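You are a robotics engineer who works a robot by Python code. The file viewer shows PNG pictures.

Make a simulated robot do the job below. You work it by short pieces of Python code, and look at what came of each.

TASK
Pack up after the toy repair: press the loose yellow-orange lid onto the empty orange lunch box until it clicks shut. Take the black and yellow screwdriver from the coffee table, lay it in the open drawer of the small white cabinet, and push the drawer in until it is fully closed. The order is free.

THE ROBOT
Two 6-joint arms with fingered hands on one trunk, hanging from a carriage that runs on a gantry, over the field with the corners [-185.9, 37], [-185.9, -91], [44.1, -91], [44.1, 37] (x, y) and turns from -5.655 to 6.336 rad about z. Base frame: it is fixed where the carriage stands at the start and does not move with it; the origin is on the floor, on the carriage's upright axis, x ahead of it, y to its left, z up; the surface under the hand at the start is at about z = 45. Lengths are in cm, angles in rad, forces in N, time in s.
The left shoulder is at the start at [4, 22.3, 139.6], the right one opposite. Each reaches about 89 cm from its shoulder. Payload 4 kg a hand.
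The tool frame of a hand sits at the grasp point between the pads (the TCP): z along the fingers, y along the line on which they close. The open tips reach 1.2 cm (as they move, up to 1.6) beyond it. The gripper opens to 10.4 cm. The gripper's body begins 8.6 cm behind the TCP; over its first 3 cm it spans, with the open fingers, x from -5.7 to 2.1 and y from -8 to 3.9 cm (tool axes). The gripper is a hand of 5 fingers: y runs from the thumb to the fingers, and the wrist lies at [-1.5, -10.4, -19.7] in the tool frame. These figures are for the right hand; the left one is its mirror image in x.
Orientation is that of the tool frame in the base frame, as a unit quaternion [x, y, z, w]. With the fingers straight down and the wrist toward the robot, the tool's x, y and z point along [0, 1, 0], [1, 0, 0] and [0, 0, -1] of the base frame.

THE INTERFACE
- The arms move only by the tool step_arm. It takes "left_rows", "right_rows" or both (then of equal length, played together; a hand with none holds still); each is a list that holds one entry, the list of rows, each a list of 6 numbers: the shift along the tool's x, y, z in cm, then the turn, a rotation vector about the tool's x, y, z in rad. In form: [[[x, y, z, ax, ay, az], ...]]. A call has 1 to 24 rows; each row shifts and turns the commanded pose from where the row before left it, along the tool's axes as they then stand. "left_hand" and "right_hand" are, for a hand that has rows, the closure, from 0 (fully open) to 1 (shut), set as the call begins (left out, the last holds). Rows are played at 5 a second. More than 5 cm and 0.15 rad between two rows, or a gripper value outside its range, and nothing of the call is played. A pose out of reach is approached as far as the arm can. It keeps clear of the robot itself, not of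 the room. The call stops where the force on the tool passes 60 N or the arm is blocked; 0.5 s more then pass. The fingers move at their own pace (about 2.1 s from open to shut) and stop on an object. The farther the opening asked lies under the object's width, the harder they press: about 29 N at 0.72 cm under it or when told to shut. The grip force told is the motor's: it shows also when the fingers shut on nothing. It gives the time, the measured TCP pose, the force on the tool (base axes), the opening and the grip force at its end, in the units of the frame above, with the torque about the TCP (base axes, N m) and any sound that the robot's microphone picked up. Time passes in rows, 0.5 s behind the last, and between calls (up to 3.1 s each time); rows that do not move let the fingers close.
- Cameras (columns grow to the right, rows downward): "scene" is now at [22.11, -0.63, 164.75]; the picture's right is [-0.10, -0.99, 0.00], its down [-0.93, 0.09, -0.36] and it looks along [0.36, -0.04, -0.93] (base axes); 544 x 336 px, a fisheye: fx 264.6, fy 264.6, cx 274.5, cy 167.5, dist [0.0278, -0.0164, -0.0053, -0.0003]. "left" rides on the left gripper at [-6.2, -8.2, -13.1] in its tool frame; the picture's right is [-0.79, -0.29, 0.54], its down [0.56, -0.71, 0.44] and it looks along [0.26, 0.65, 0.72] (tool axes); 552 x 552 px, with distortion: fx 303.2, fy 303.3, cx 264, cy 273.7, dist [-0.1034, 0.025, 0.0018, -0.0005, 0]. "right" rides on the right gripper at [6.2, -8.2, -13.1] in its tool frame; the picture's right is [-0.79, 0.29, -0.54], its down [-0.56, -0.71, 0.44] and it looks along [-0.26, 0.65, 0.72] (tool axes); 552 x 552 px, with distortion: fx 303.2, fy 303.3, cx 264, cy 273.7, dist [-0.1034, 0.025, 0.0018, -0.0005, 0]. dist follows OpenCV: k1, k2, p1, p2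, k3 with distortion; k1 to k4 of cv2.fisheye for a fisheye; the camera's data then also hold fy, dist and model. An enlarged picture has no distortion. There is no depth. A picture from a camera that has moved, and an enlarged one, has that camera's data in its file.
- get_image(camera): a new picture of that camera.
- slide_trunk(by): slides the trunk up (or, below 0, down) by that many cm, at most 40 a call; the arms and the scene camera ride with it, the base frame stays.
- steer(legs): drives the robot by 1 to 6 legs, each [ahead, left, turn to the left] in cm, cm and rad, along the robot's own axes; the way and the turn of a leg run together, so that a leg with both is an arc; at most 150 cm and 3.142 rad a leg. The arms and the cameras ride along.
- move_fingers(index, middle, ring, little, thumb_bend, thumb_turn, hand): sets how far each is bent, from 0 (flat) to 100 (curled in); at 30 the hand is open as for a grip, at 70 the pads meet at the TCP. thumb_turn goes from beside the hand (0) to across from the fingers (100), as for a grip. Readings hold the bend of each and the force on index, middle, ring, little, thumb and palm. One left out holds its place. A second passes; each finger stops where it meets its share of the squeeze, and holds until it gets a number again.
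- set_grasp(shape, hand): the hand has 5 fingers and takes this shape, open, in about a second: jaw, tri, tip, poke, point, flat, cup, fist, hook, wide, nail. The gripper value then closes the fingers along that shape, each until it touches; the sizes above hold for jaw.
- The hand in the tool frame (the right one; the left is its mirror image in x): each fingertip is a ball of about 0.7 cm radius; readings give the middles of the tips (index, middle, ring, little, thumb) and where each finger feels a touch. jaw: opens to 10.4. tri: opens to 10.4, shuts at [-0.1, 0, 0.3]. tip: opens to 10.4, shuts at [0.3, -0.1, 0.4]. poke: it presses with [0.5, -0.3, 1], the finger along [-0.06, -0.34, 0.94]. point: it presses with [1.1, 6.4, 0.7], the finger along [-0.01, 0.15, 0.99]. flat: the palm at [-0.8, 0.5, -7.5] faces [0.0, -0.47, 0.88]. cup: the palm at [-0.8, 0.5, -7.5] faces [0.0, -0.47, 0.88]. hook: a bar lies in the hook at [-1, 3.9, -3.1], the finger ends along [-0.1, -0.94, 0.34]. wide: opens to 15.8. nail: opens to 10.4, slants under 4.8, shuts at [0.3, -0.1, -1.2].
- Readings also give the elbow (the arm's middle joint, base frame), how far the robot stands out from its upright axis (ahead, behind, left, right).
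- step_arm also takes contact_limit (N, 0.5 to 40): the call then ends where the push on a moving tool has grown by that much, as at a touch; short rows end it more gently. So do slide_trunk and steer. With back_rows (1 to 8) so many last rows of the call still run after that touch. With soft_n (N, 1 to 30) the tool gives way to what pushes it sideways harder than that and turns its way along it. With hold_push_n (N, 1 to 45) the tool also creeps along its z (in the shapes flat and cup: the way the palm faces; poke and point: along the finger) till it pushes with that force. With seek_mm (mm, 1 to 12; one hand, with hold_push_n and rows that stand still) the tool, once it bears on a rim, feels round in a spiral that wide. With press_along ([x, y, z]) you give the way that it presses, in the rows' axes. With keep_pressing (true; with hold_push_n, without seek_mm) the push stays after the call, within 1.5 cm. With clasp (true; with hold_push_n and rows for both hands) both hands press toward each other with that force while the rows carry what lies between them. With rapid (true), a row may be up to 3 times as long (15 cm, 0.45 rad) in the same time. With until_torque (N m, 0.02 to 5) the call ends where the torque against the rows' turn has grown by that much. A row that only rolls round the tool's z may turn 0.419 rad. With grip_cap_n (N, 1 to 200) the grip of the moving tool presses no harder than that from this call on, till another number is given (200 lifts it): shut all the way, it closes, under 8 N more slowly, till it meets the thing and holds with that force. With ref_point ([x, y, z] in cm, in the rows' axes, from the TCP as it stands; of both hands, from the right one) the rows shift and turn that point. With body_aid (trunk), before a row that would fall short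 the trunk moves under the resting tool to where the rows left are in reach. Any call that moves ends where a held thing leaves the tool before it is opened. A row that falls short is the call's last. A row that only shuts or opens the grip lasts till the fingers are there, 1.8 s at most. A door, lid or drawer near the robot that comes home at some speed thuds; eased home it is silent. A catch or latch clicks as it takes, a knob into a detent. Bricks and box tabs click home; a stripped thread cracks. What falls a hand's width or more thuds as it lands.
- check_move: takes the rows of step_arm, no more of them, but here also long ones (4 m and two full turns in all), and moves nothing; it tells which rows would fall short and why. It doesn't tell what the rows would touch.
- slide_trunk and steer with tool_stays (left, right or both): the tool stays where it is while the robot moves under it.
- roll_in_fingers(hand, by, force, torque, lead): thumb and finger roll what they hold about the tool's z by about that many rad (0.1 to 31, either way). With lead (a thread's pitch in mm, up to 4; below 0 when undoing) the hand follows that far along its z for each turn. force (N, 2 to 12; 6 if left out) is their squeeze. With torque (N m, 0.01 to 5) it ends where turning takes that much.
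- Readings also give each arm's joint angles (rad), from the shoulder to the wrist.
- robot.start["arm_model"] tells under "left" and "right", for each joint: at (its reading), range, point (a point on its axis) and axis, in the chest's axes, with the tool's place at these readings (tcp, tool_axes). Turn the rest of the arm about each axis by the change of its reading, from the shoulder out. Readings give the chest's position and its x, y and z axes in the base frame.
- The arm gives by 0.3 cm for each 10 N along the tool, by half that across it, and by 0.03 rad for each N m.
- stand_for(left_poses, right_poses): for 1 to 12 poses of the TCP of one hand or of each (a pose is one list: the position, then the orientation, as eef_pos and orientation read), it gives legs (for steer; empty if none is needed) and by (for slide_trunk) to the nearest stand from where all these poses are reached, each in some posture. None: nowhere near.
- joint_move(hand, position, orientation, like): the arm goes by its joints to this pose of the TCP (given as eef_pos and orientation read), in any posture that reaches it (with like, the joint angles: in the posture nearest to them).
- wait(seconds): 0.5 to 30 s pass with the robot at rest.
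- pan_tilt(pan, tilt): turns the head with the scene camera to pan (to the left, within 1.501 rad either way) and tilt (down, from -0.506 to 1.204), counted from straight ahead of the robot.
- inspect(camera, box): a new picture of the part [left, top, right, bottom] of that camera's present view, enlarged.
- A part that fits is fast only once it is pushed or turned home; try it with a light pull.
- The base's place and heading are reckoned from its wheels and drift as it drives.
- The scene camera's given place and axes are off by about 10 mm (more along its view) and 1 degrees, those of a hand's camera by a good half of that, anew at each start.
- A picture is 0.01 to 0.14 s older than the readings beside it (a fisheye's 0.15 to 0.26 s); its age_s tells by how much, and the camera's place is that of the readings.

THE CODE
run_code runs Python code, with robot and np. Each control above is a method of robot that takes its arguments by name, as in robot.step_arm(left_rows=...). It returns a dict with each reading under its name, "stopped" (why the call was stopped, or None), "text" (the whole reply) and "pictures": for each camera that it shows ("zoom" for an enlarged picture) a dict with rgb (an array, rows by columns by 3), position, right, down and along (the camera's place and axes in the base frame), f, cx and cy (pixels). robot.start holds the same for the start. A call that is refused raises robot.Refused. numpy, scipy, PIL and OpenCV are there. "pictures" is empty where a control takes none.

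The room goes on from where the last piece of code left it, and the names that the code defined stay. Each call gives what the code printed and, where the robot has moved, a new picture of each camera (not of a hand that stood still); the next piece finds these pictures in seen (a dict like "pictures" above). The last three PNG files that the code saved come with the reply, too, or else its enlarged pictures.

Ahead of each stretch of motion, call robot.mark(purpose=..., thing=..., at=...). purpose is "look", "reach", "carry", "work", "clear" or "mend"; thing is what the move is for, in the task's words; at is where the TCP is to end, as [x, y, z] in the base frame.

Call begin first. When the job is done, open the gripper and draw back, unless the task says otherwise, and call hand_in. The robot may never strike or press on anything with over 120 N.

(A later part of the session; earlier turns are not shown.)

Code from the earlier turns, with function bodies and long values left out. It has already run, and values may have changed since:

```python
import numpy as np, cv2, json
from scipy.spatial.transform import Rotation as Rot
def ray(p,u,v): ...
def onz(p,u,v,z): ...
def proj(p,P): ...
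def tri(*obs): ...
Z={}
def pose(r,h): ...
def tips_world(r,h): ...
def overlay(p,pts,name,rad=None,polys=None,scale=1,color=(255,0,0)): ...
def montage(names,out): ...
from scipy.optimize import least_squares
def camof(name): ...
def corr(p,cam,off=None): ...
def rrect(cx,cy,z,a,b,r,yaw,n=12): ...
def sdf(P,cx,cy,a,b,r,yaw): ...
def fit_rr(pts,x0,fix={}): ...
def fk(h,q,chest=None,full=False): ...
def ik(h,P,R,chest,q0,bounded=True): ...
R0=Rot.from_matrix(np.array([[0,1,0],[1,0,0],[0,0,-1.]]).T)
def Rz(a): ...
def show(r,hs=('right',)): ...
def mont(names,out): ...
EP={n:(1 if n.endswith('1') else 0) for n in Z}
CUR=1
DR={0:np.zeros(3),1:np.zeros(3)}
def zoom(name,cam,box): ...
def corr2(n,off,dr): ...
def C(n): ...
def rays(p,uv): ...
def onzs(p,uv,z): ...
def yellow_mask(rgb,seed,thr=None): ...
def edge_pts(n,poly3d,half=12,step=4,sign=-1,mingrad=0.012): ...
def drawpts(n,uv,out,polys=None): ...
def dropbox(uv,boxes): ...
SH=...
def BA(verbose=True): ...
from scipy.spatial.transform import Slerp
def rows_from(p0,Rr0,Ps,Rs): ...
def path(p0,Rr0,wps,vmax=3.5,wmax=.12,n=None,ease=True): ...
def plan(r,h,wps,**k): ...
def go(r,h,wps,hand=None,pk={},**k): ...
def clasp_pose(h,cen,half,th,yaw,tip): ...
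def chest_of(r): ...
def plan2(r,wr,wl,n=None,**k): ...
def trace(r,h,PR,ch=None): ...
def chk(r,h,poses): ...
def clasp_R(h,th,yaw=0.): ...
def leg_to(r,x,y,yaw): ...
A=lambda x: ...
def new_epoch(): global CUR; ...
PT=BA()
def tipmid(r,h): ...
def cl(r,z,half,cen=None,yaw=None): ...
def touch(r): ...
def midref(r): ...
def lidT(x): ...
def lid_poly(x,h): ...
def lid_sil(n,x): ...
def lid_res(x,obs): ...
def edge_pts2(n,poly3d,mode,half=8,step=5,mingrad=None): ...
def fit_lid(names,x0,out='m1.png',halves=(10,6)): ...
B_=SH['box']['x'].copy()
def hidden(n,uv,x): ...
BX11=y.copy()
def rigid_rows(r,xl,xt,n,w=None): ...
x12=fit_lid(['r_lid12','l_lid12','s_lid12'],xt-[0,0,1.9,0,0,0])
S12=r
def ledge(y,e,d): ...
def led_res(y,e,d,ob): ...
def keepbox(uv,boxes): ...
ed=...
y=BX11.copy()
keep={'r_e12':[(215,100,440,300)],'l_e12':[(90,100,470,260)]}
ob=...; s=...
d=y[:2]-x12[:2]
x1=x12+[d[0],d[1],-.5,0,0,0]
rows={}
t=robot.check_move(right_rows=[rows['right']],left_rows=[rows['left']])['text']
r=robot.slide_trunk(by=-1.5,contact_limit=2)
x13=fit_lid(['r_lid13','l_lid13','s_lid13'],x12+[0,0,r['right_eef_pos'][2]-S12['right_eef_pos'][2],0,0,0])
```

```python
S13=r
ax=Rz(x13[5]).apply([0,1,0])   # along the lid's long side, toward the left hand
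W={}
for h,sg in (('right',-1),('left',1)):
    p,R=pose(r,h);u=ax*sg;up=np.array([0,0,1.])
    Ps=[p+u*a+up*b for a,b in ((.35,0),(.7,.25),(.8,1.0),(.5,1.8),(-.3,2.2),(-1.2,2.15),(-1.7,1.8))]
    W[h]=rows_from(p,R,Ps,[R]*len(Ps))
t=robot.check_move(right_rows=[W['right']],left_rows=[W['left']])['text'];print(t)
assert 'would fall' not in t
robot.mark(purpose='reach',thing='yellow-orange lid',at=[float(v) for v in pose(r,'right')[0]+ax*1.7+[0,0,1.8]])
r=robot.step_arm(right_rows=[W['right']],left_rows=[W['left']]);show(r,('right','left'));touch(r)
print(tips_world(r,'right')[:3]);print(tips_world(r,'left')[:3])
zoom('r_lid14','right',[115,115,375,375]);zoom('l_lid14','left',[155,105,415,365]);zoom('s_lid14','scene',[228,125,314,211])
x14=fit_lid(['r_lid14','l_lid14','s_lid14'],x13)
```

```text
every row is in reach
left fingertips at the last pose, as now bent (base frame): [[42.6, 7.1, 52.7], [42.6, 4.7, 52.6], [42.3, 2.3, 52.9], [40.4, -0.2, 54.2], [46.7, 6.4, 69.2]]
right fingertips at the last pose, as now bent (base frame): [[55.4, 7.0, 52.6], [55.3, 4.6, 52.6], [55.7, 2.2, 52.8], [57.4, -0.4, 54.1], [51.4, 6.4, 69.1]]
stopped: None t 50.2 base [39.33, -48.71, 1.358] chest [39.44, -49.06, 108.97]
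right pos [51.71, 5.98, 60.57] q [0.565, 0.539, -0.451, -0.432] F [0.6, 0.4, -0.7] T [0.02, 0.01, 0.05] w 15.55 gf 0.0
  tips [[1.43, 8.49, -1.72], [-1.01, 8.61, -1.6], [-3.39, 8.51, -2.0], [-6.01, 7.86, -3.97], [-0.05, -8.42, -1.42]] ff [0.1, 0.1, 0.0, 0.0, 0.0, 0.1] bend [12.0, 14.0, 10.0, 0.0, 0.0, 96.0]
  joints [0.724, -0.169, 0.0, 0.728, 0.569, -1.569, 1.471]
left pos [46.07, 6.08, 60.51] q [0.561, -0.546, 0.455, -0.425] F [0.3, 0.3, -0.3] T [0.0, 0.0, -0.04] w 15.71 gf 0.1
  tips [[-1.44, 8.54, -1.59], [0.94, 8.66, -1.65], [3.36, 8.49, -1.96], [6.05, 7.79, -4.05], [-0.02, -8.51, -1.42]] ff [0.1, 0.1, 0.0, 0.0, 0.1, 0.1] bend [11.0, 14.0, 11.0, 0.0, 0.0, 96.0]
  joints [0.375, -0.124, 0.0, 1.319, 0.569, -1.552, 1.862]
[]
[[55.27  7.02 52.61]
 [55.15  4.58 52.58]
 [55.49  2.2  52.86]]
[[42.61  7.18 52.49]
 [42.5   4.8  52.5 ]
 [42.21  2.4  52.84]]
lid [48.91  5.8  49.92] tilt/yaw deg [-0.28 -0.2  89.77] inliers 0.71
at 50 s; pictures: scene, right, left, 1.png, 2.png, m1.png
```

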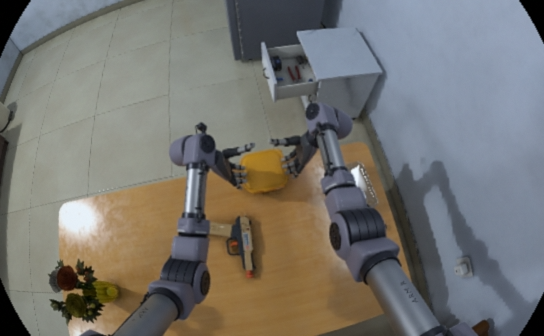

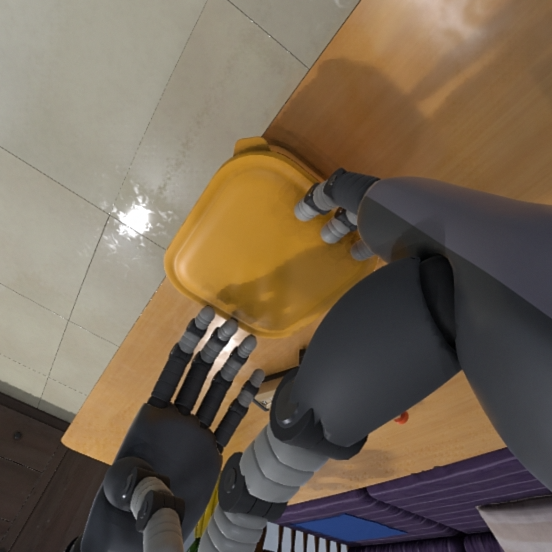

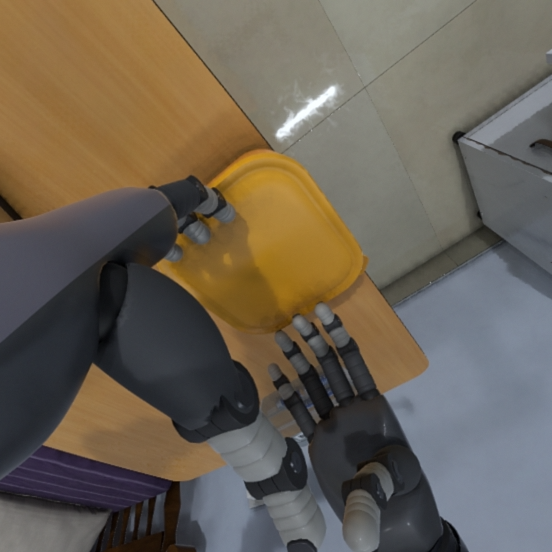

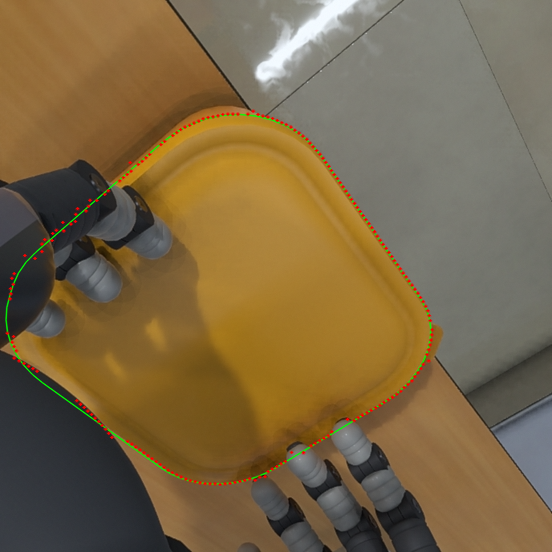

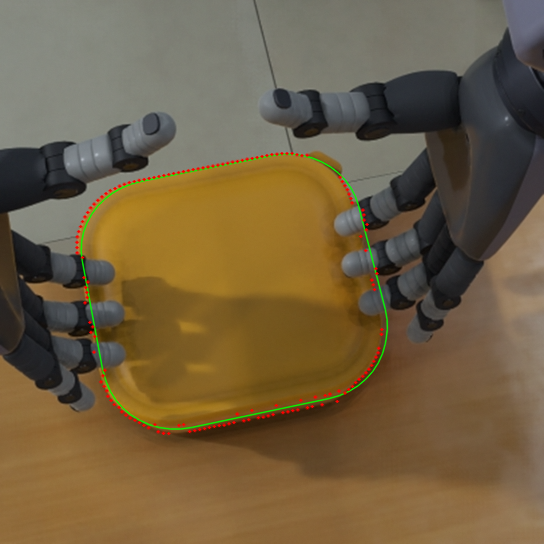

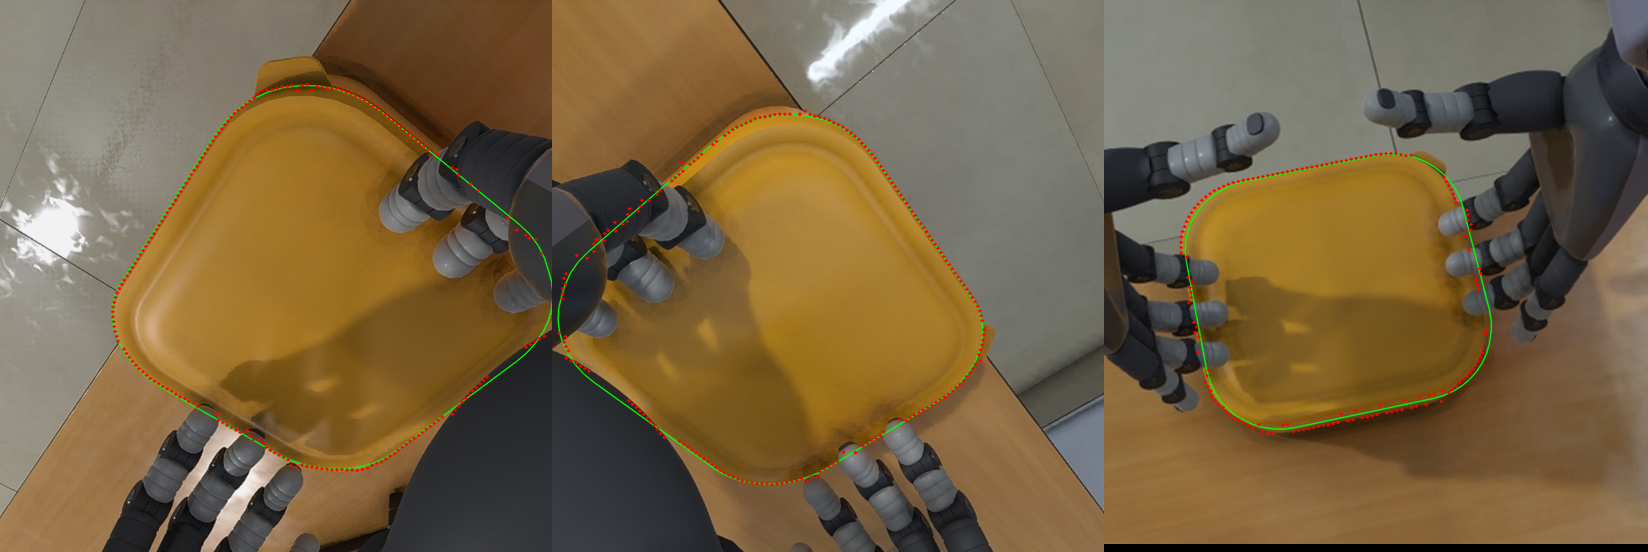

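```python
S14=r
dn=(pose(r,'right')[1].inv().apply([0,0,-1])*[0,1,1]+pose(r,'left')[1].inv().apply([0,0,-1])*[0,1,1])/2;dn/=np.linalg.norm(dn);print(dn)
robot.mark(purpose='work',thing='yellow-orange lid',at=[51.7,6.0,59.3])
z6=[[0.]*6]*9
r=robot.step_arm(right_rows=[z6],left_rows=[z6],hold_push_n=14,press_along=[float(v) for v in dn]);print(r['text'])
print(tips_world(r,'right')[:3]);print(tips_world(r,'left')[:3])
zoom('r_lid15','right',[115,115,375,375]);zoom('l_lid15','left',[155,105,415,365]);zoom('s_lid15','scene',[228,125,314,211])
x15=fit_lid(['r_lid15','l_lid15','s_lid15'],x14)
```

```text
[0.   0.97 0.22]
clock: 52.5
left_eef_pos: [46.24, 6.2, 59.42]
left_orientation: [0.565, -0.547, 0.452, -0.421]
left_wrist_force: [-0.9, -3.7, 18.4]
left_mean force: [-1.22, -2.12, 10.73]
left_torque: [-0.38, 0.64, 0.13]
left_grip_width: 15.64
left_grasp_force: 0.1
left_shape: wide
left_bend: [13.0, 15.0, 10.0, 0.0, 0.0, 96.0]
left_finger forces: [7.8, 9.4, 0.1, 0.0, 0.0, 0.0]
left_fingertips: [[-1.42, 8.31, -1.6], [0.99, 8.52, -1.48], [3.39, 8.79, -1.98], [6.05, 7.79, -4.05], [-0.02, -8.51, -1.42]]
left_touch: [[-0.95, 8.98, -1.05], [0.52, 9.13, -1.66], -, -, -]
left_joint angles: [0.384, -0.127, 0.0, 1.272, 0.555, -1.524, 1.85]
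left_elbow: [26.26, -26.27, 78.63]
right_eef_pos: [51.86, 6.24, 59.43]
right_orientation: [0.571, 0.539, -0.451, -0.425]
right_wrist_force: [-1.9, -4.2, 19.2]
right_mean force: [0.38, -2.7, 11.24]
right_torque: [-0.51, -0.55, -0.11]
right_grip_width: 15.5
right_grasp_force: 0.0
right_shape: wide
right_bend: [14.0, 15.0, 10.0, 0.0, 0.0, 96.0]
right_finger forces: [9.0, 8.5, 1.7, 0.0, 0.1, 0.0]
right_fingertips: [[1.43, 8.31, -1.43], [-0.96, 8.45, -1.53], [-3.48, 8.67, -1.92], [-6.01, 7.86, -3.97], [-0.05, -8.42, -1.42]]
right_touch: [[1.03, 8.85, -1.09], [-0.55, 9.19, -1.58], [-2.99, 9.27, -1.54], -, -]
right_joint angles: [0.771, -0.168, 0.0, 0.604, 0.564, -1.51, 1.442]
right_elbow: [62.04, -23.51, 86.89]
left joints allow a turn about the tool's z of: [2.269, -0.698]
right joints allow a turn about the tool's z of: [0.0, -1.571]
trunk travel left (down, up): [-26.1, 53.9]
robot x, y, heading: [39.33, -48.72, 1.358]
stands out: [67.7, 9.4, 28.5, 28.7]
chest position: [39.39, -48.97, 108.9]
chest axes: [[0.214, 0.9768, 0.0007], [-0.9768, 0.214, 0.0], [-0.0002, -0.0006, 1.0]]
head pan, tilt: [0.0, 1.199]
heard: snap
[[55.2   7.18 51.61]
 [55.3   4.79 51.64]
 [55.69  2.26 51.66]]
[[42.72  7.26 51.67]
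 [42.77  4.84 51.55]
 [42.2   2.44 51.53]]
lid [48.9   5.79 49.95] tilt/yaw deg [ 0.05 -0.27 90.12] inliers 0.79
at 52 s; pictures: scene, right, left, 1.png, 2.png, m1.png
```

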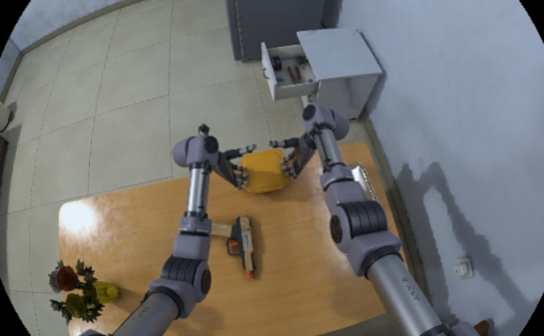

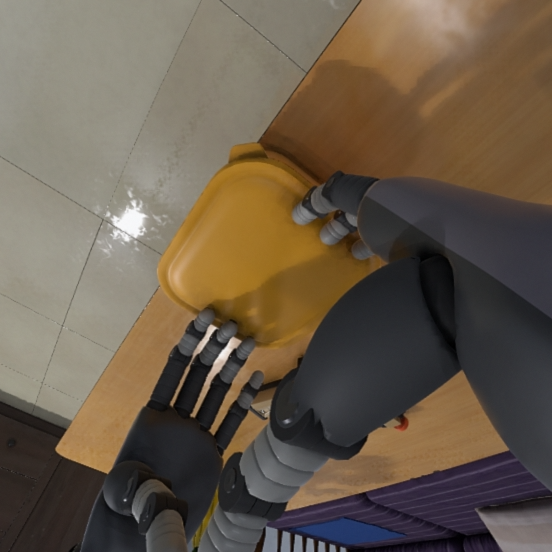

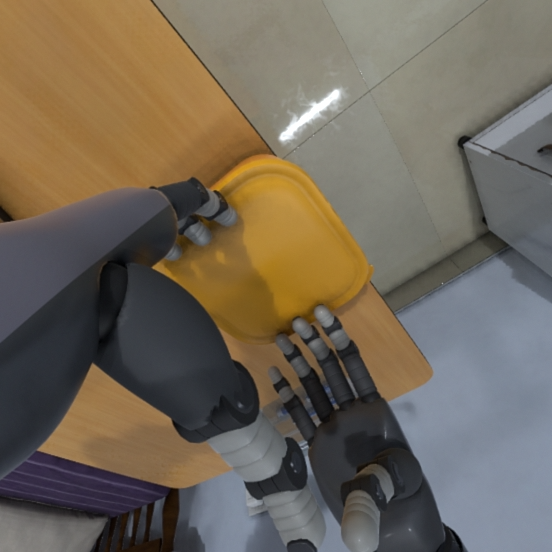

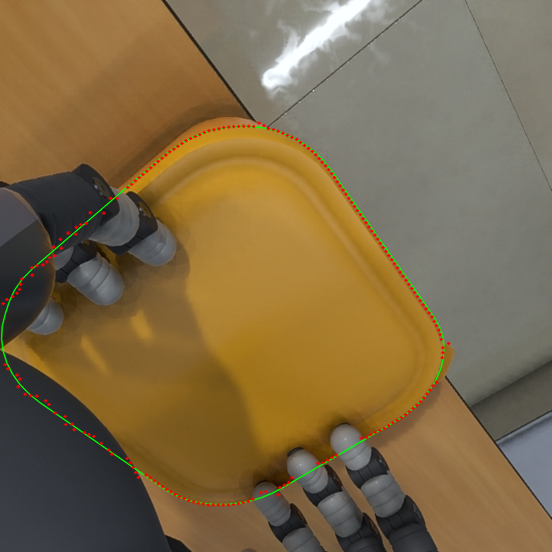

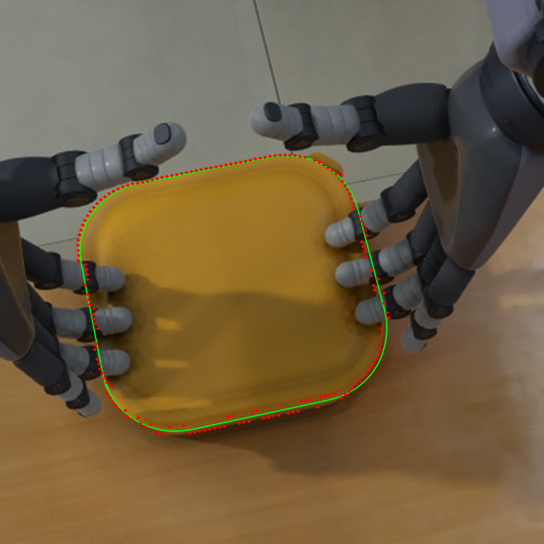

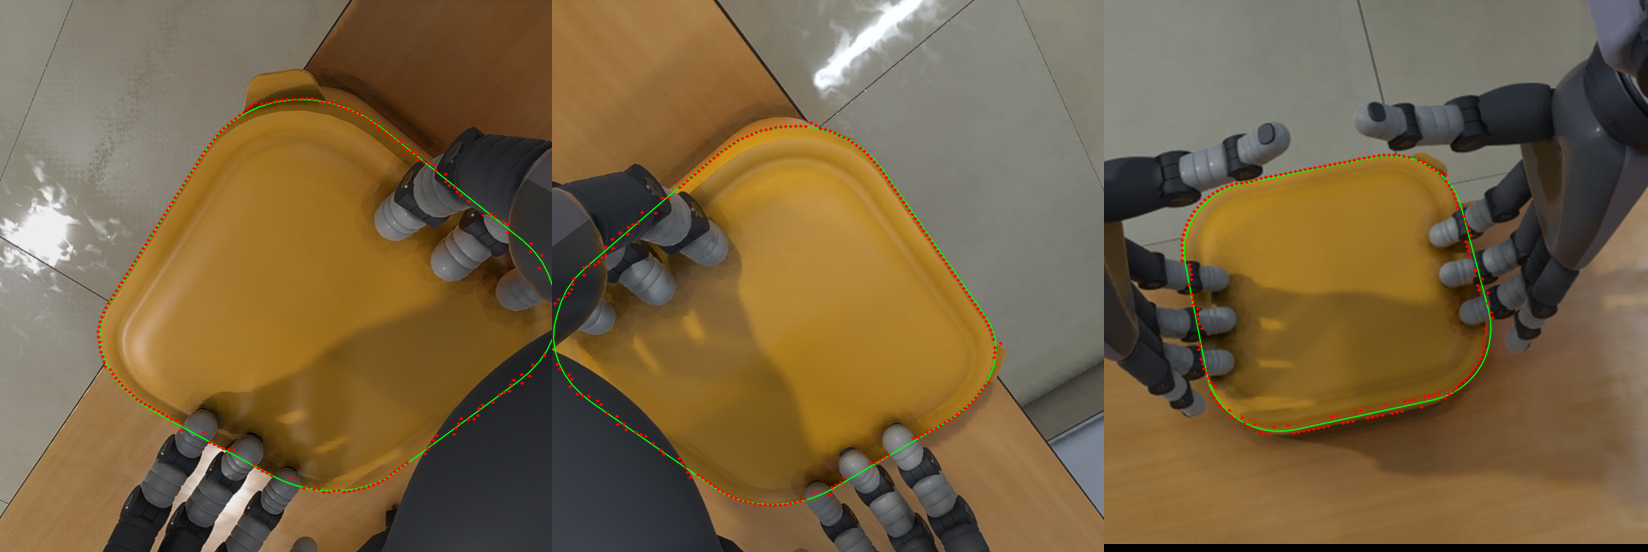

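```python
S15=r
for n in list(Z):
    if n not in EP: EP[n]=CUR
# carry the older stands into the present frame (the box was seen in both)
sh=np.r_[np.array([48.93,5.81])-SH['box']['x'][:2],0];print('shift',sh)
for e in DR:
    if e!=CUR: DR[e]=DR[e]+sh
PTn={k:v+sh for k,v in PT.items()}
bp={'r_bat':[(84,295),(110,250),(150,192),(178,157),(210,154),(280,193),(380,257),(455,312),(463,345),(445,410),(425,478),(400,497),(95,325)],
    's_sd2':[(320,150),(338,215),(355,280),(340,313),(290,114),(200,122),(100,134),(30,143),(3,170)],
    'r_bat1':[(541,298),(480,375),(415,448),(372,464),(190,75),(300,138),(450,228),(100,122),(20,180)]}
BP=fit_rr(bp,[78.5,-7.5,49,12,18,2.5,0])
print('right edge',rrect(**BP)[rrect(**BP)[:,1].argsort()[:6]])
print({k:PTn[k] for k in ('sdtip','collar','hole')})
print('handle end',tri((C('r_sd1'),440,87),(C('s_sd2'),429,107),(C('s_sd8'),366,131)))
for a,b in (((342,165),(398,165)),((347,235),(400,235)),((356,268),(394,268)),((350,293),(402,293))):
    A_,B2=onz(C('s_sd8'),*a,46.2),onz(C('s_sd8'),*b,46.2);print('width',np.linalg.norm(A_-B2).round(2),(A_+B2)/2)
# drawer floor plan
for nm,obs in dict(aa1=[('l_dr1',359,309),('s_dr1',415,319)],aa2=[('l_dr1',277,357),('s_dr1',342,327),('s_dr11',234,372),('s_dr',353,298)],
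   tape_r=[('s_dr11',207,320),('r_dr6',256,319)],wall_r=[('s_dr11',196,416),('r_dr6',336,328)],wall_l=[('s_dr11',143,196),('r_dr6',212,465)],
   pl1=[('s_dr11',257,301),('l_dr1',166,361),('s_dr6',292,261)],drtl=[('s_dr11',128,156),('r_dr6',180,518)],drtr=[('s_dr11',195,399),('r_dr6',326,382)],cabfr=[('s_dr11',408,371),('l_dr1',298,11)]).items():
    print(nm,tri(*[(C(n),u,v) for n,u,v in obs]))
zoom('s_sd15','scene',[335,160,405,240])
```

```text
shift [-0.23 -0.07  0.  ]
{'cx': 78.223, 'cy': -7.085, 'z': 49.961, 'a': 13.078, 'b': 17.558, 'r': 2.43, 'yaw': 0.066} rms 0.237
right edge [[ 74.7  -16.12  49.96]
 [ 74.36 -16.11  49.96]
 [ 74.01 -16.06  49.96]
 [ 73.68 -15.96  49.96]
 [ 73.37 -15.82  49.96]
 [ 73.08 -15.63  49.96]]
{'sdtip': array([ 67.74, -21.55,  46.15]), 'collar': array([ 78.07, -22.31,  46.19]), 'hole': array([ 85.  , -22.88,  47.57])}
handle end (array([ 86.11, -22.93,  47.53]), [0.23, 0.03, 0.21])
width 2.69 [ 85.18 -23.02  46.2 ]
width 2.51 [ 81.29 -22.72  46.2 ]
width 1.79 [ 79.49 -22.57  46.2 ]
width 2.43 [ 78.15 -22.46  46.2 ]
aa1 (array([69.95, 53.7 , 31.35]), [0.04, 0.04])
aa2 (array([70.19, 60.3 , 30.66]), [0.14, 0.11, 0.04, 0.09])
tape_r (array([68.93, 67.  , 30.75]), [0.15, 0.15])
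wall_r (array([64.28, 50.64, 37.69]), [0.34, 0.34])
wall_l (array([64.18, 75.76, 38.95]), [0.4, 0.4])
pl1 (array([74.33, 68.2 , 30.75]), [0.25, 0.12, 0.21])
drtl (array([63.25, 76.88, 43.02]), [0.13, 0.13])
drtr (array([63.22, 48.01, 43.12]), [0.03, 0.03])
cabfr (array([81.26, 45.41, 45.13]), [0.0, 0.0])
at 52 s; pictures: 214_zoom.png
```

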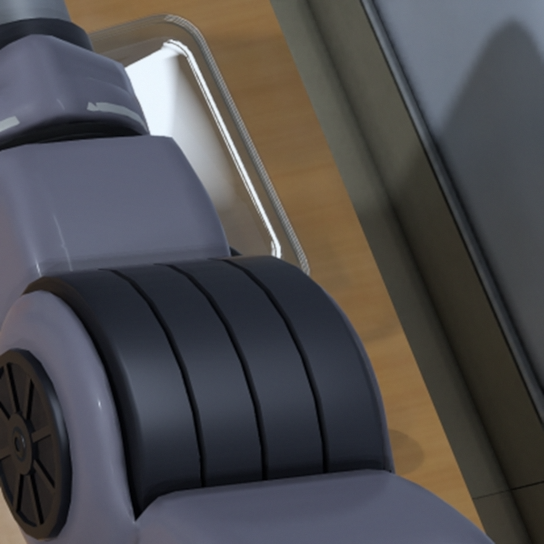

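```python
SDY=np.radians(-4.4)
Rpick=Rz(np.pi/2+SDY)*R0
GP=np.array([82.3,-22.75,46.75])
pr,Rr=pose(r,'right');pl,Rl=pose(r,'left');c,a=chest_of(r)
wr=[(pr+[0.5,-0.5,5],Rr),(np.array([70,-11,66]),Slerp([0,1],Rot.concatenate([Rr,Rpick]))(.6)),(GP+[0,-.3,9],Rpick)]
wl=[(pl+[-0.5,0,5],Rl),(pl+Rz(a).apply([-7,11,9]),Rl)]
a_=path(pr,Rr,wr,vmax=4,wmax=.135);n=len(a_[1])
b_=path(pl,Rl,wl,n=9);b_=(list(b_[0])+[b_[0][-1]]*(n-9),b_[1]+[b_[1][-1]]*(n-9))
rr=rows_from(pr,Rr,*a_);rl=rows_from(pl,Rl,*b_)
print(n,np.linalg.norm(np.array(rr)[:,:3],axis=1).max(),np.linalg.norm(np.array(rr)[:,3:],axis=1).max(),np.linalg.norm(np.array(rl)[:,:3],axis=1).max())
trace(r,'right',a_);print(ik('right',GP,Rpick,(c,a),[-.2,.4,0,1.5,.5,-.6,0]));print(ik('left',b_[0][-1],Rl,(c,a),r['left_joint angles']))
print(robot.check_move(right_rows=[rr],left_rows=[rl])['text'])
```

```text
18 3.7663173859520502 0.13101155736147646 3.215152123265611
r [51.95  6.15 61.1 ] e0.0 [ 0.73 -0.17  0.75  0.55 -1.59  1.49] lowest 53.3
r [52.25  5.85 64.16] e0.0 [ 0.68 -0.18  0.94  0.55 -1.72  1.56] lowest 56.3
r [52.99  5.13 64.75] e0.0 [ 0.65 -0.19  1.02  0.49 -1.76  1.5 ] lowest 57.0
r [54.26  3.91 65.09] e0.0 [ 0.61 -0.19  1.12  0.41 -1.81  1.4 ] lowest 57.5
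r [55.98  2.29 65.37] e0.0 [ 0.56 -0.19  1.23  0.33 -1.85  1.28] lowest 58.1
r [58.03  0.36 65.59] e0.0 [ 0.51 -0.18  1.35  0.27 -1.89  1.16] lowest 58.7
r [60.31 -1.79 65.75] e0.0 [ 0.45 -0.17  1.47  0.22 -1.92  1.03] lowest 59.3
r [62.72 -4.07 65.87] e0.0 [ 0.38 -0.14  1.59  0.18 -1.93  0.9 ] lowest 60.0
r [65.16 -6.38 65.94] e0.0 [ 0.32 -0.11  1.7   0.15 -1.93  0.78] lowest 60.8
r [67.53 -8.63 65.99] e0.0 [ 0.25 -0.06  1.81  0.15 -1.92  0.66] lowest 61.6
r [ 69.71 -10.72  66.  ] e0.0 [ 0.18 -0.01  1.91  0.16 -1.88  0.55] lowest 62.4
r [ 71.74 -12.69  65.68] e0.0 [ 0.1   0.04  2.    0.18 -1.82  0.46] lowest 63.0
r [ 73.79 -14.67  64.62] e0.0 [ 0.    0.12  2.06  0.22 -1.71  0.38] lowest 62.8
r [ 75.84 -16.68  62.95] e0.0 [-0.11  0.21  2.1   0.27 -1.55  0.31] lowest 62.1
r [ 77.91 -18.72  60.85] e0.0 [-0.23  0.3   2.1   0.31 -1.35  0.24] lowest 60.8
r [ 80.   -20.77  58.48] e0.0 [-0.35  0.39  2.07  0.34 -1.12  0.17] lowest 59.2
r [ 81.57 -22.32  56.62] e0.0 [-0.43  0.45  2.03  0.36 -0.94  0.11] lowest 57.9
r [ 82.3  -23.05  55.75] e0.0 [-0.47  0.47  2.01  0.37 -0.86  0.07] lowest 57.2
(array([-0.36,  0.32,  0.  ,  1.69,  0.41, -0.68, -0.15]), 3.575802094133188e-14)
(array([ 0.18,  0.18,  0.  ,  1.84,  0.89, -1.79,  2.09]), 4.9396940324410646e-14)
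every row is in reach
left fingertips at the last pose, as now bent (base frame): [[30.3, 2.5, 60.0], [30.3, 0.1, 59.9], [29.8, -2.3, 59.9], [28.0, -4.8, 61.3], [34.3, 1.8, 76.3]]
right fingertips at the last pose, as now bent (base frame): [[81.5, -15.0, 56.2], [83.9, -15.0, 56.1], [86.4, -14.9, 56.6], [88.9, -16.0, 58.6], [81.7, -31.7, 55.9]]
at 52 s; pictures: scene
```

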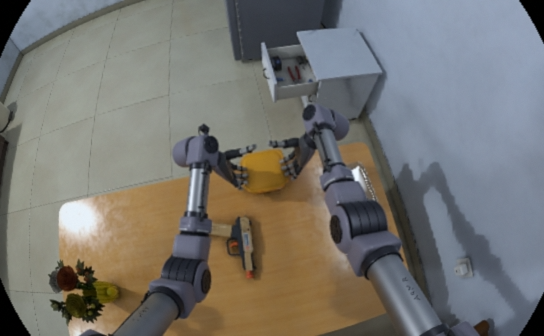

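```python
wr=[(pr+[0.5,-0.5,4.5],Rr),(np.array([70,-11,63.5]),Slerp([0,1],Rot.concatenate([Rr,Rpick]))(.6)),(GP+[0,-.3,9.3],Rpick)]
a_=path(pr,Rr,wr,vmax=4,wmax=.135);n=len(a_[1])
b_=path(pl,Rl,wl,n=9);b_=(list(b_[0])+[b_[0][-1]]*(n-9),b_[1]+[b_[1][-1]]*(n-9))
rr=rows_from(pr,Rr,*a_);rl=rows_from(pl,Rl,*b_)
assert 'would fall' not in robot.check_move(right_rows=[rr],left_rows=[rl])['text']
robot.mark(purpose='reach',thing='black and yellow screwdriver',at=[float(v) for v in GP+[0,-.3,9]])
r=robot.step_arm(right_rows=[rr],left_rows=[rl],right_hand=0.33);show(r,('right','left'));touch(r)
r=robot.set_grasp(shape='tri',hand='right');show(r)
S16=r
zoom('s_box16','scene',[228,130,314,216]);zoom('r_sd16','right',[60,230,330,500]);zoom('l_box16','left',[200,120,450,370])
mont(['s_box16','l_box16','r_sd16'],'m1.png')
```

```text
stopped: None t 56.5 base [39.33, -48.71, 1.358] chest [39.43, -49.08, 108.95]
right pos [82.27, -23.29, 54.82] q [0.038, 0.999, 0.007, -0.008] F [-0.9, -0.6, -0.6] T [0.01, -0.01, -0.03] w 10.79 gf 0.1
  tips [[1.09, 5.88, 0.26], [-0.96, 5.97, 0.26], [-3.09, 5.95, 0.05], [-5.54, 5.62, -1.86], [0.04, -6.06, 0.11]] ff [0.1, 0.0, 0.0, 0.0, 0.1, 0.1] bend [31.0, 29.0, 29.0, 30.0, 34.0, 98.0]
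  joints [-0.471, 0.466, 0.0, 1.979, 0.398, -0.812, 0.054]
left pos [33.95, 1.51, 67.89] q [0.561, -0.546, 0.455, -0.425] F [-0.4, -0.7, 0.5] T [-0.04, -0.03, -0.01] w 15.63 gf 0.0
  tips [[-1.36, 8.53, -1.69], [1.04, 8.58, -1.6], [3.39, 8.53, -1.98], [6.05, 7.79, -4.05], [-0.02, -8.51, -1.42]] ff [0.0, 0.0, 0.0, 0.1, 0.1, 0.0] bend [11.0, 14.0, 11.0, 0.0, 0.0, 96.0]
  joints [0.169, 0.19, 0.0, 1.829, 0.904, -1.77, 2.068]
[]
stopped: None t 57.4 base [39.33, -48.71, 1.358] chest [39.43, -49.08, 108.94]
right pos [82.25, -23.26, 54.83] q [0.04, 0.999, 0.005, -0.008] F [-0.5, 0.2, -0.6] T [0.02, -0.02, -0.05] w 9.72 gf 0.1
  tips [[1.04, 5.94, 0.28], [-1.01, 5.89, 0.39], [-2.51, -0.68, -5.31], [-4.17, -1.05, -5.63], [0.04, -5.96, 0.24]] ff [0.1, 0.0, 0.0, 0.0, 0.0, 0.1] bend [30.0, 30.0, 94.0, 92.0, 33.0, 98.0]
  joints [-0.469, 0.464, 0.0, 1.979, 0.394, -0.815, 0.058]
at 58 s; pictures: scene, right, left, m1.png
```

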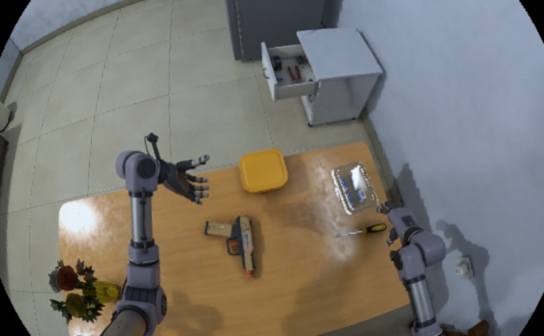

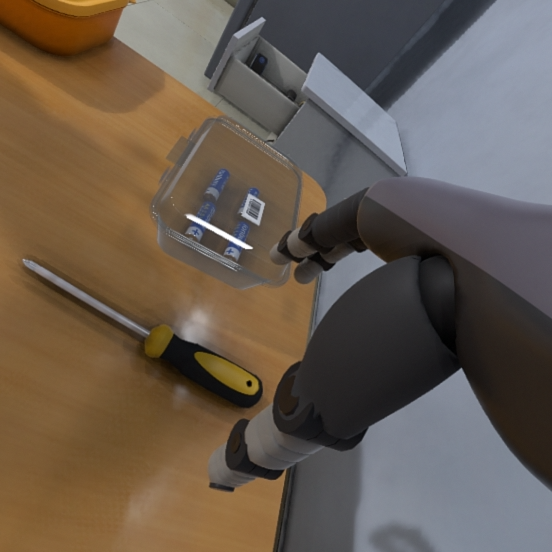

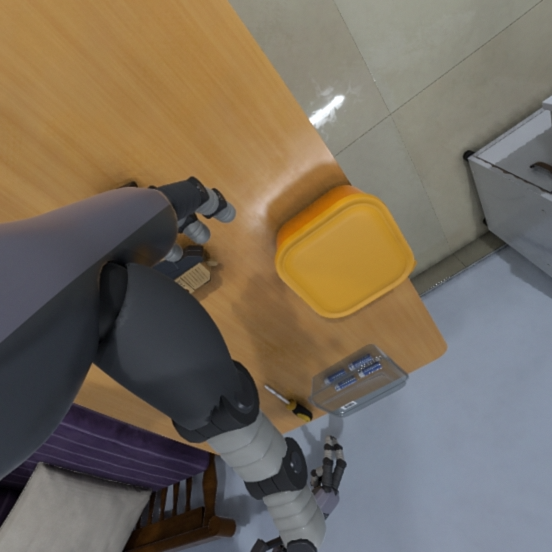

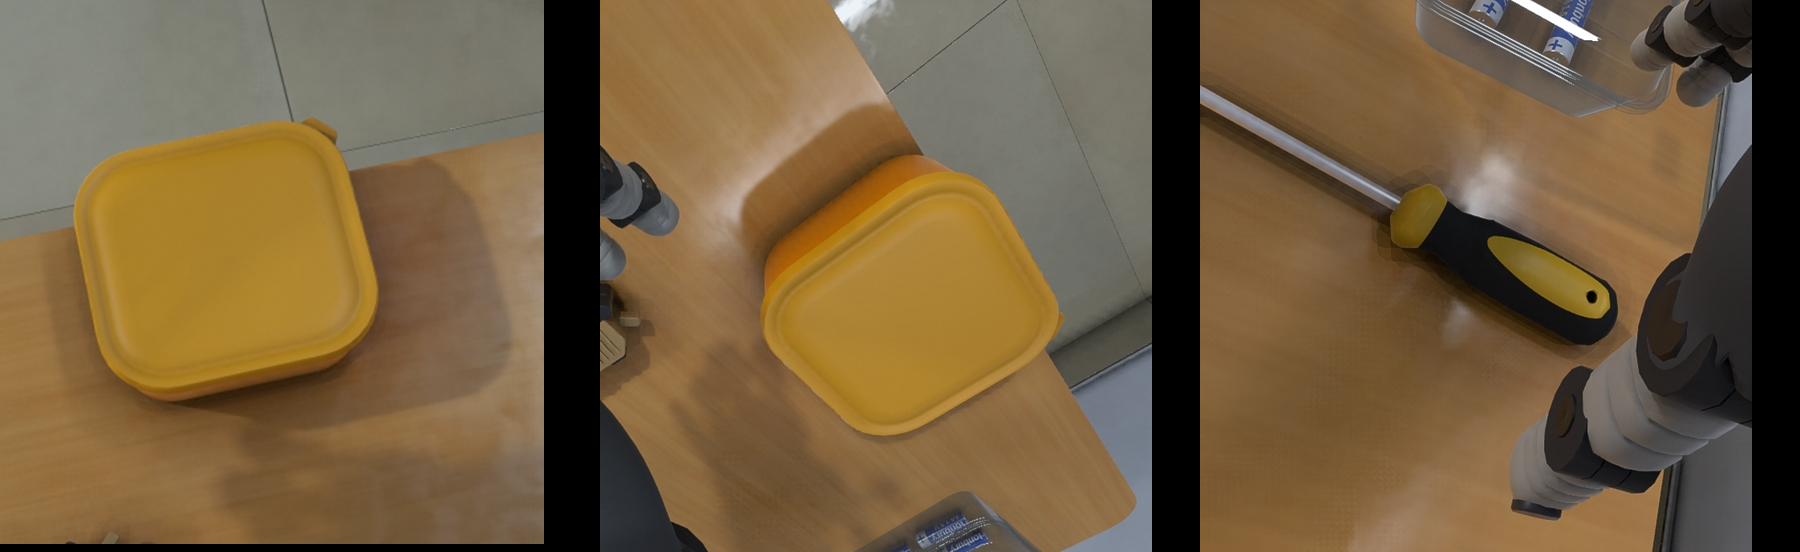

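```python
zoom('s_sd16','scene',[325,160,405,250]);zoom('r_tip16','right',[10,225,190,405]);zoom('r_bat16','right',[140,150,330,300]);zoom('r_box16','right',[0,0,140,70])
p=C('r_sd16')
print('collar',onz(p,218,216,46.25),'hole',onz(p,392,297,47.55),'end',onz(p,412,325,46.3))
overlay(C('s_sd16'),[PTn['sdtip'],PTn['collar'],PTn['hole']],'/tmp/w/0.png',polys=[rrect(**BP)])
overlay(C('r_tip16'),[PTn['sdtip'],PTn['collar'],PTn['hole']],'/tmp/w/1.png')
overlay(C('r_bat16'),[PTn['barcode']],'/tmp/w/2.png',polys=[rrect(**BP)])
montage(['/tmp/w/0.png','/tmp/w/1.png','/tmp/w/2.png'],'m1.png');mont(['r_box16'],'m2.png')
```

```text
collar [ 78.23 -22.42  46.25] hole [ 85.21 -22.93  47.55] end [ 86.99 -23.12  46.3 ]
at 60 s; pictures: 2.png, m1.png, m2.png
```

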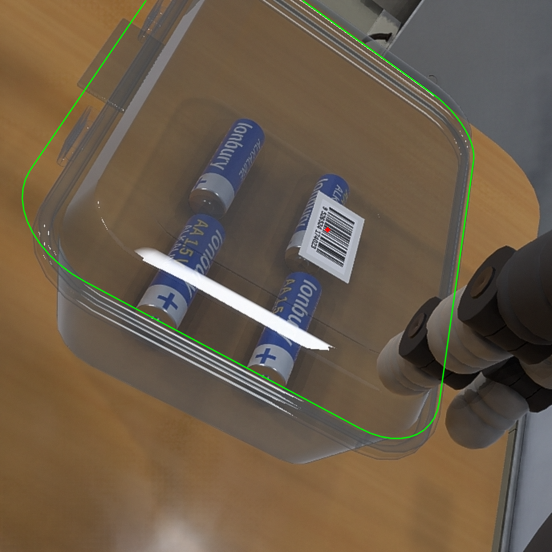

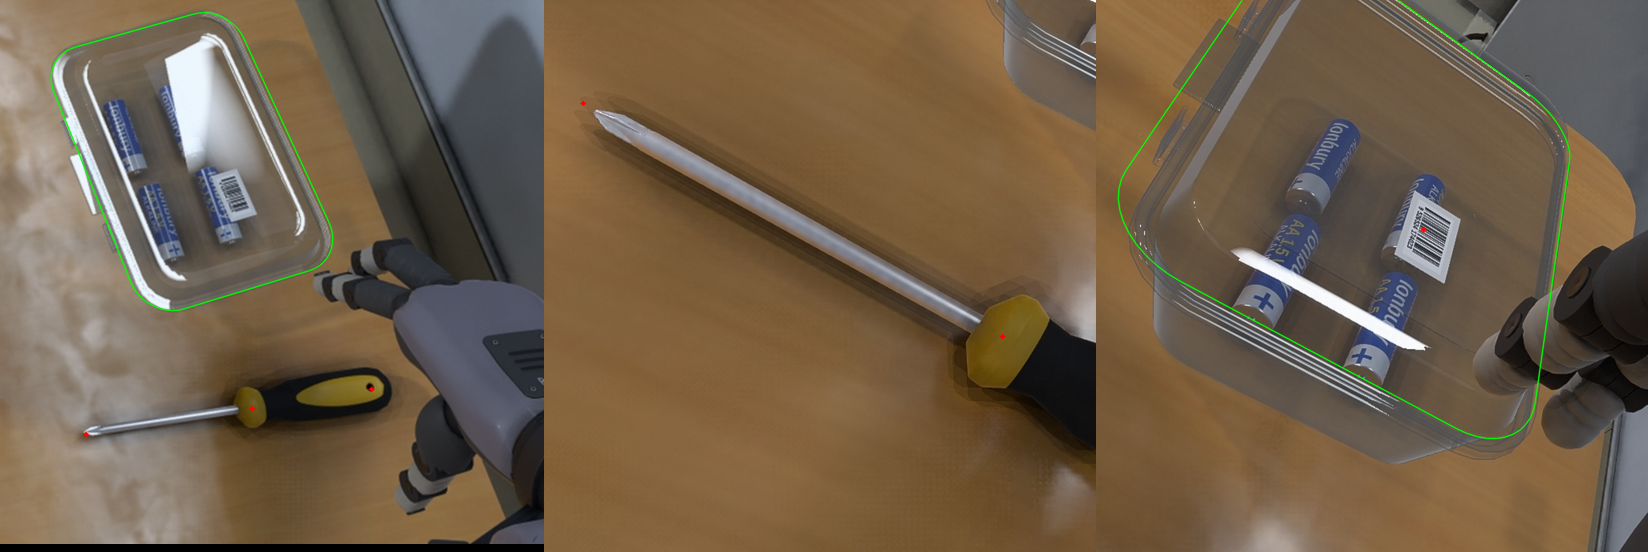

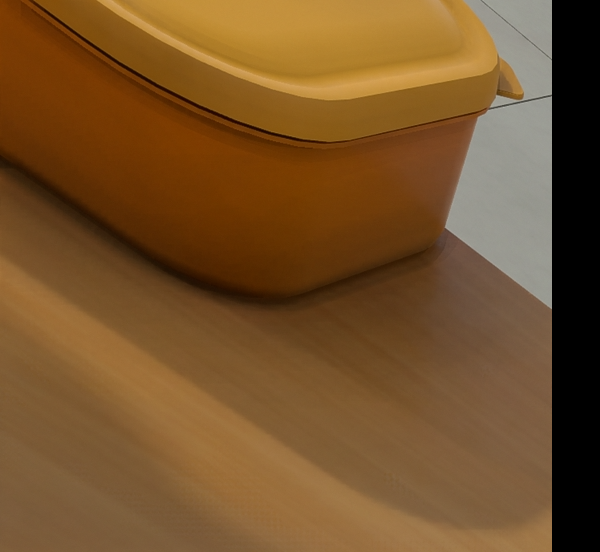

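```python
GP=np.array([82.45,-22.78,46.8])
robot.mark(purpose='reach',thing='black and yellow screwdriver',at=[float(v) for v in GP])
p,R=pose(r,'right')
r=go(r,'right',[(GP+[0,-.25,4.5],Rpick),(GP,Rpick)],hand=0.52,pk=dict(n=10),contact_limit=3);show(r);touch(r)
print(tips_world(r,'right'))
zoom('r_sd17','right',[150,200,370,420]);mont(['r_sd17'],'m1.png')
```

```text
stopped: None t 63.4 base [39.33, -48.71, 1.358] chest [39.42, -49.06, 108.94]
right pos [82.52, -22.83, 46.77] q [0.036, 0.999, 0.0, 0.002] F [0.5, -0.2, 0.1] T [-0.02, 0.0, 0.01] w 4.97 gf 0.1
  tips [[0.81, 3.14, 0.45], [-0.98, 3.28, 0.37], [-2.57, -0.71, -5.53], [-4.22, -1.04, -6.12], [-0.02, -3.33, 0.4]] ff [0.0, 0.1, 0.0, 0.0, 0.1, 0.0] bend [51.0, 50.0, 95.0, 96.0, 50.0, 100.0]
  joints [-0.361, 0.33, 0.0, 1.695, 0.412, -0.684, -0.159]
[]
[[ 81.94 -19.64  46.32]
 [ 83.74 -19.63  46.4 ]
 [ 85.01 -23.72  52.31]
 [ 86.63 -24.17  52.91]
 [ 82.3  -26.15  46.37]]
at 63 s; pictures: scene, right, m1.png
```

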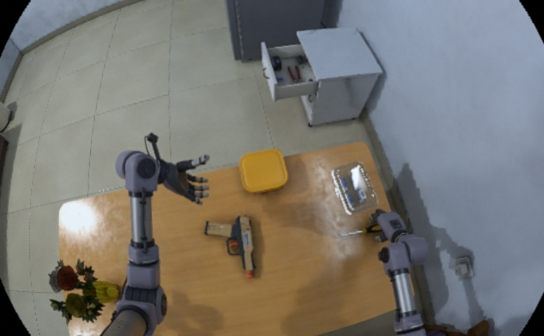

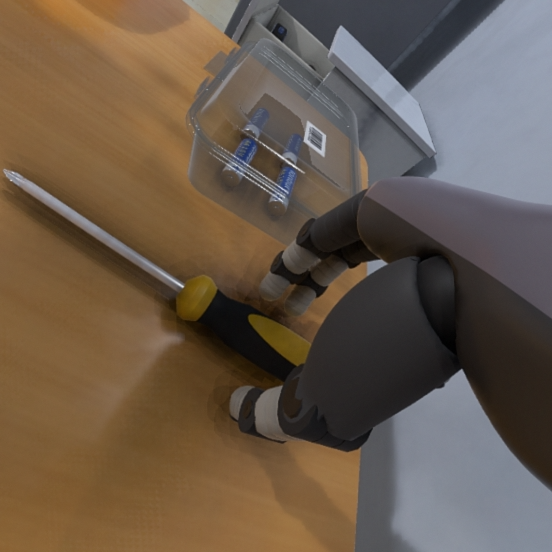

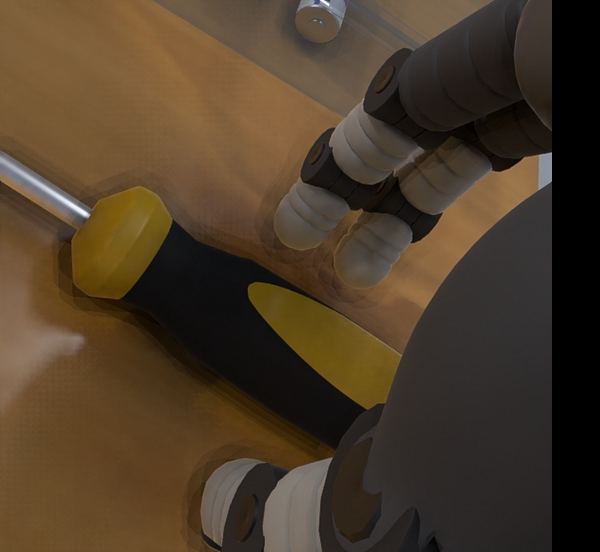

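```python
r=robot.step_arm(right_rows=[[[0,0.03,0.18,0,0,0]]+[[0.]*6]*4],right_hand=1,grip_cap_n=18);show(r);touch(r)
G1=r
assert 2.0<r['right_grip_width']<3.2
robot.mark(purpose='carry',thing='black and yellow screwdriver',at=[82.5,-22.8,51])
r=robot.step_arm(right_rows=[[[0,0,-d,0,0,0] for d in (0.4,0.9,1.4,1.3,0.8)]]);show(r);touch(r)
zoom('r_sd18','right',[0,130,330,460]);zoom('s_sd18','scene',[325,180,415,260]);mont(['r_sd18','s_sd18'],'m1.png')
```

```text
stopped: None t 64.9 base [39.33, -48.71, 1.358] chest [39.44, -49.05, 108.95]
right pos [82.52, -22.75, 46.67] q [0.036, 0.999, 0.001, 0.002] F [-0.4, -0.7, 0.7] T [-0.03, -0.05, 0.03] w 2.16 gf 18.0
  tips [[0.71, 1.59, 0.4], [-1.05, 1.66, 0.35], [-2.57, -0.71, -5.53], [-4.22, -1.04, -6.12], [0.04, -2.34, 0.3]] ff [1.8, 1.2, 0.0, 0.0, 3.0, 0.2] bend [62.0, 62.0, 95.0, 96.0, 60.0, 100.0]
  joints [-0.36, 0.328, 0.0, 1.688, 0.414, -0.681, -0.162]
['right_touch: [[0.6, 1.09, 0.51], [-1.03, 1.08, 0.44], -, -, [-0.01, -1.7, 0.46]]']
stopped: None t 66.4 base [39.33, -48.71, 1.358] chest [39.43, -49.07, 108.94]
right pos [82.49, -22.96, 51.54] q [0.036, 0.999, 0.0, 0.002] F [0.5, -0.2, -0.8] T [0.02, 0.0, 0.01] w 2.06 gf 18.8
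  tips [[0.71, 1.59, 0.4], [-1.05, 1.59, 0.3], [-2.72, -0.59, -6.57], [-4.28, -0.81, -7.02], [0.03, -2.01, 0.31]] ff [7.9, 7.5, 0.1, 0.0, 13.9, 0.0] bend [64.0, 64.0, 100.0, 100.0, 60.0, 100.0]
  joints [-0.415, 0.391, 0.0, 1.861, 0.386, -0.778, -0.049]
['right_touch: [[0.57, 1.08, 0.35], [-1.0, 1.04, 0.41], -, -, [-0.01, -1.63, 0.5]]']
at 66 s; pictures: scene, right, m1.png
```

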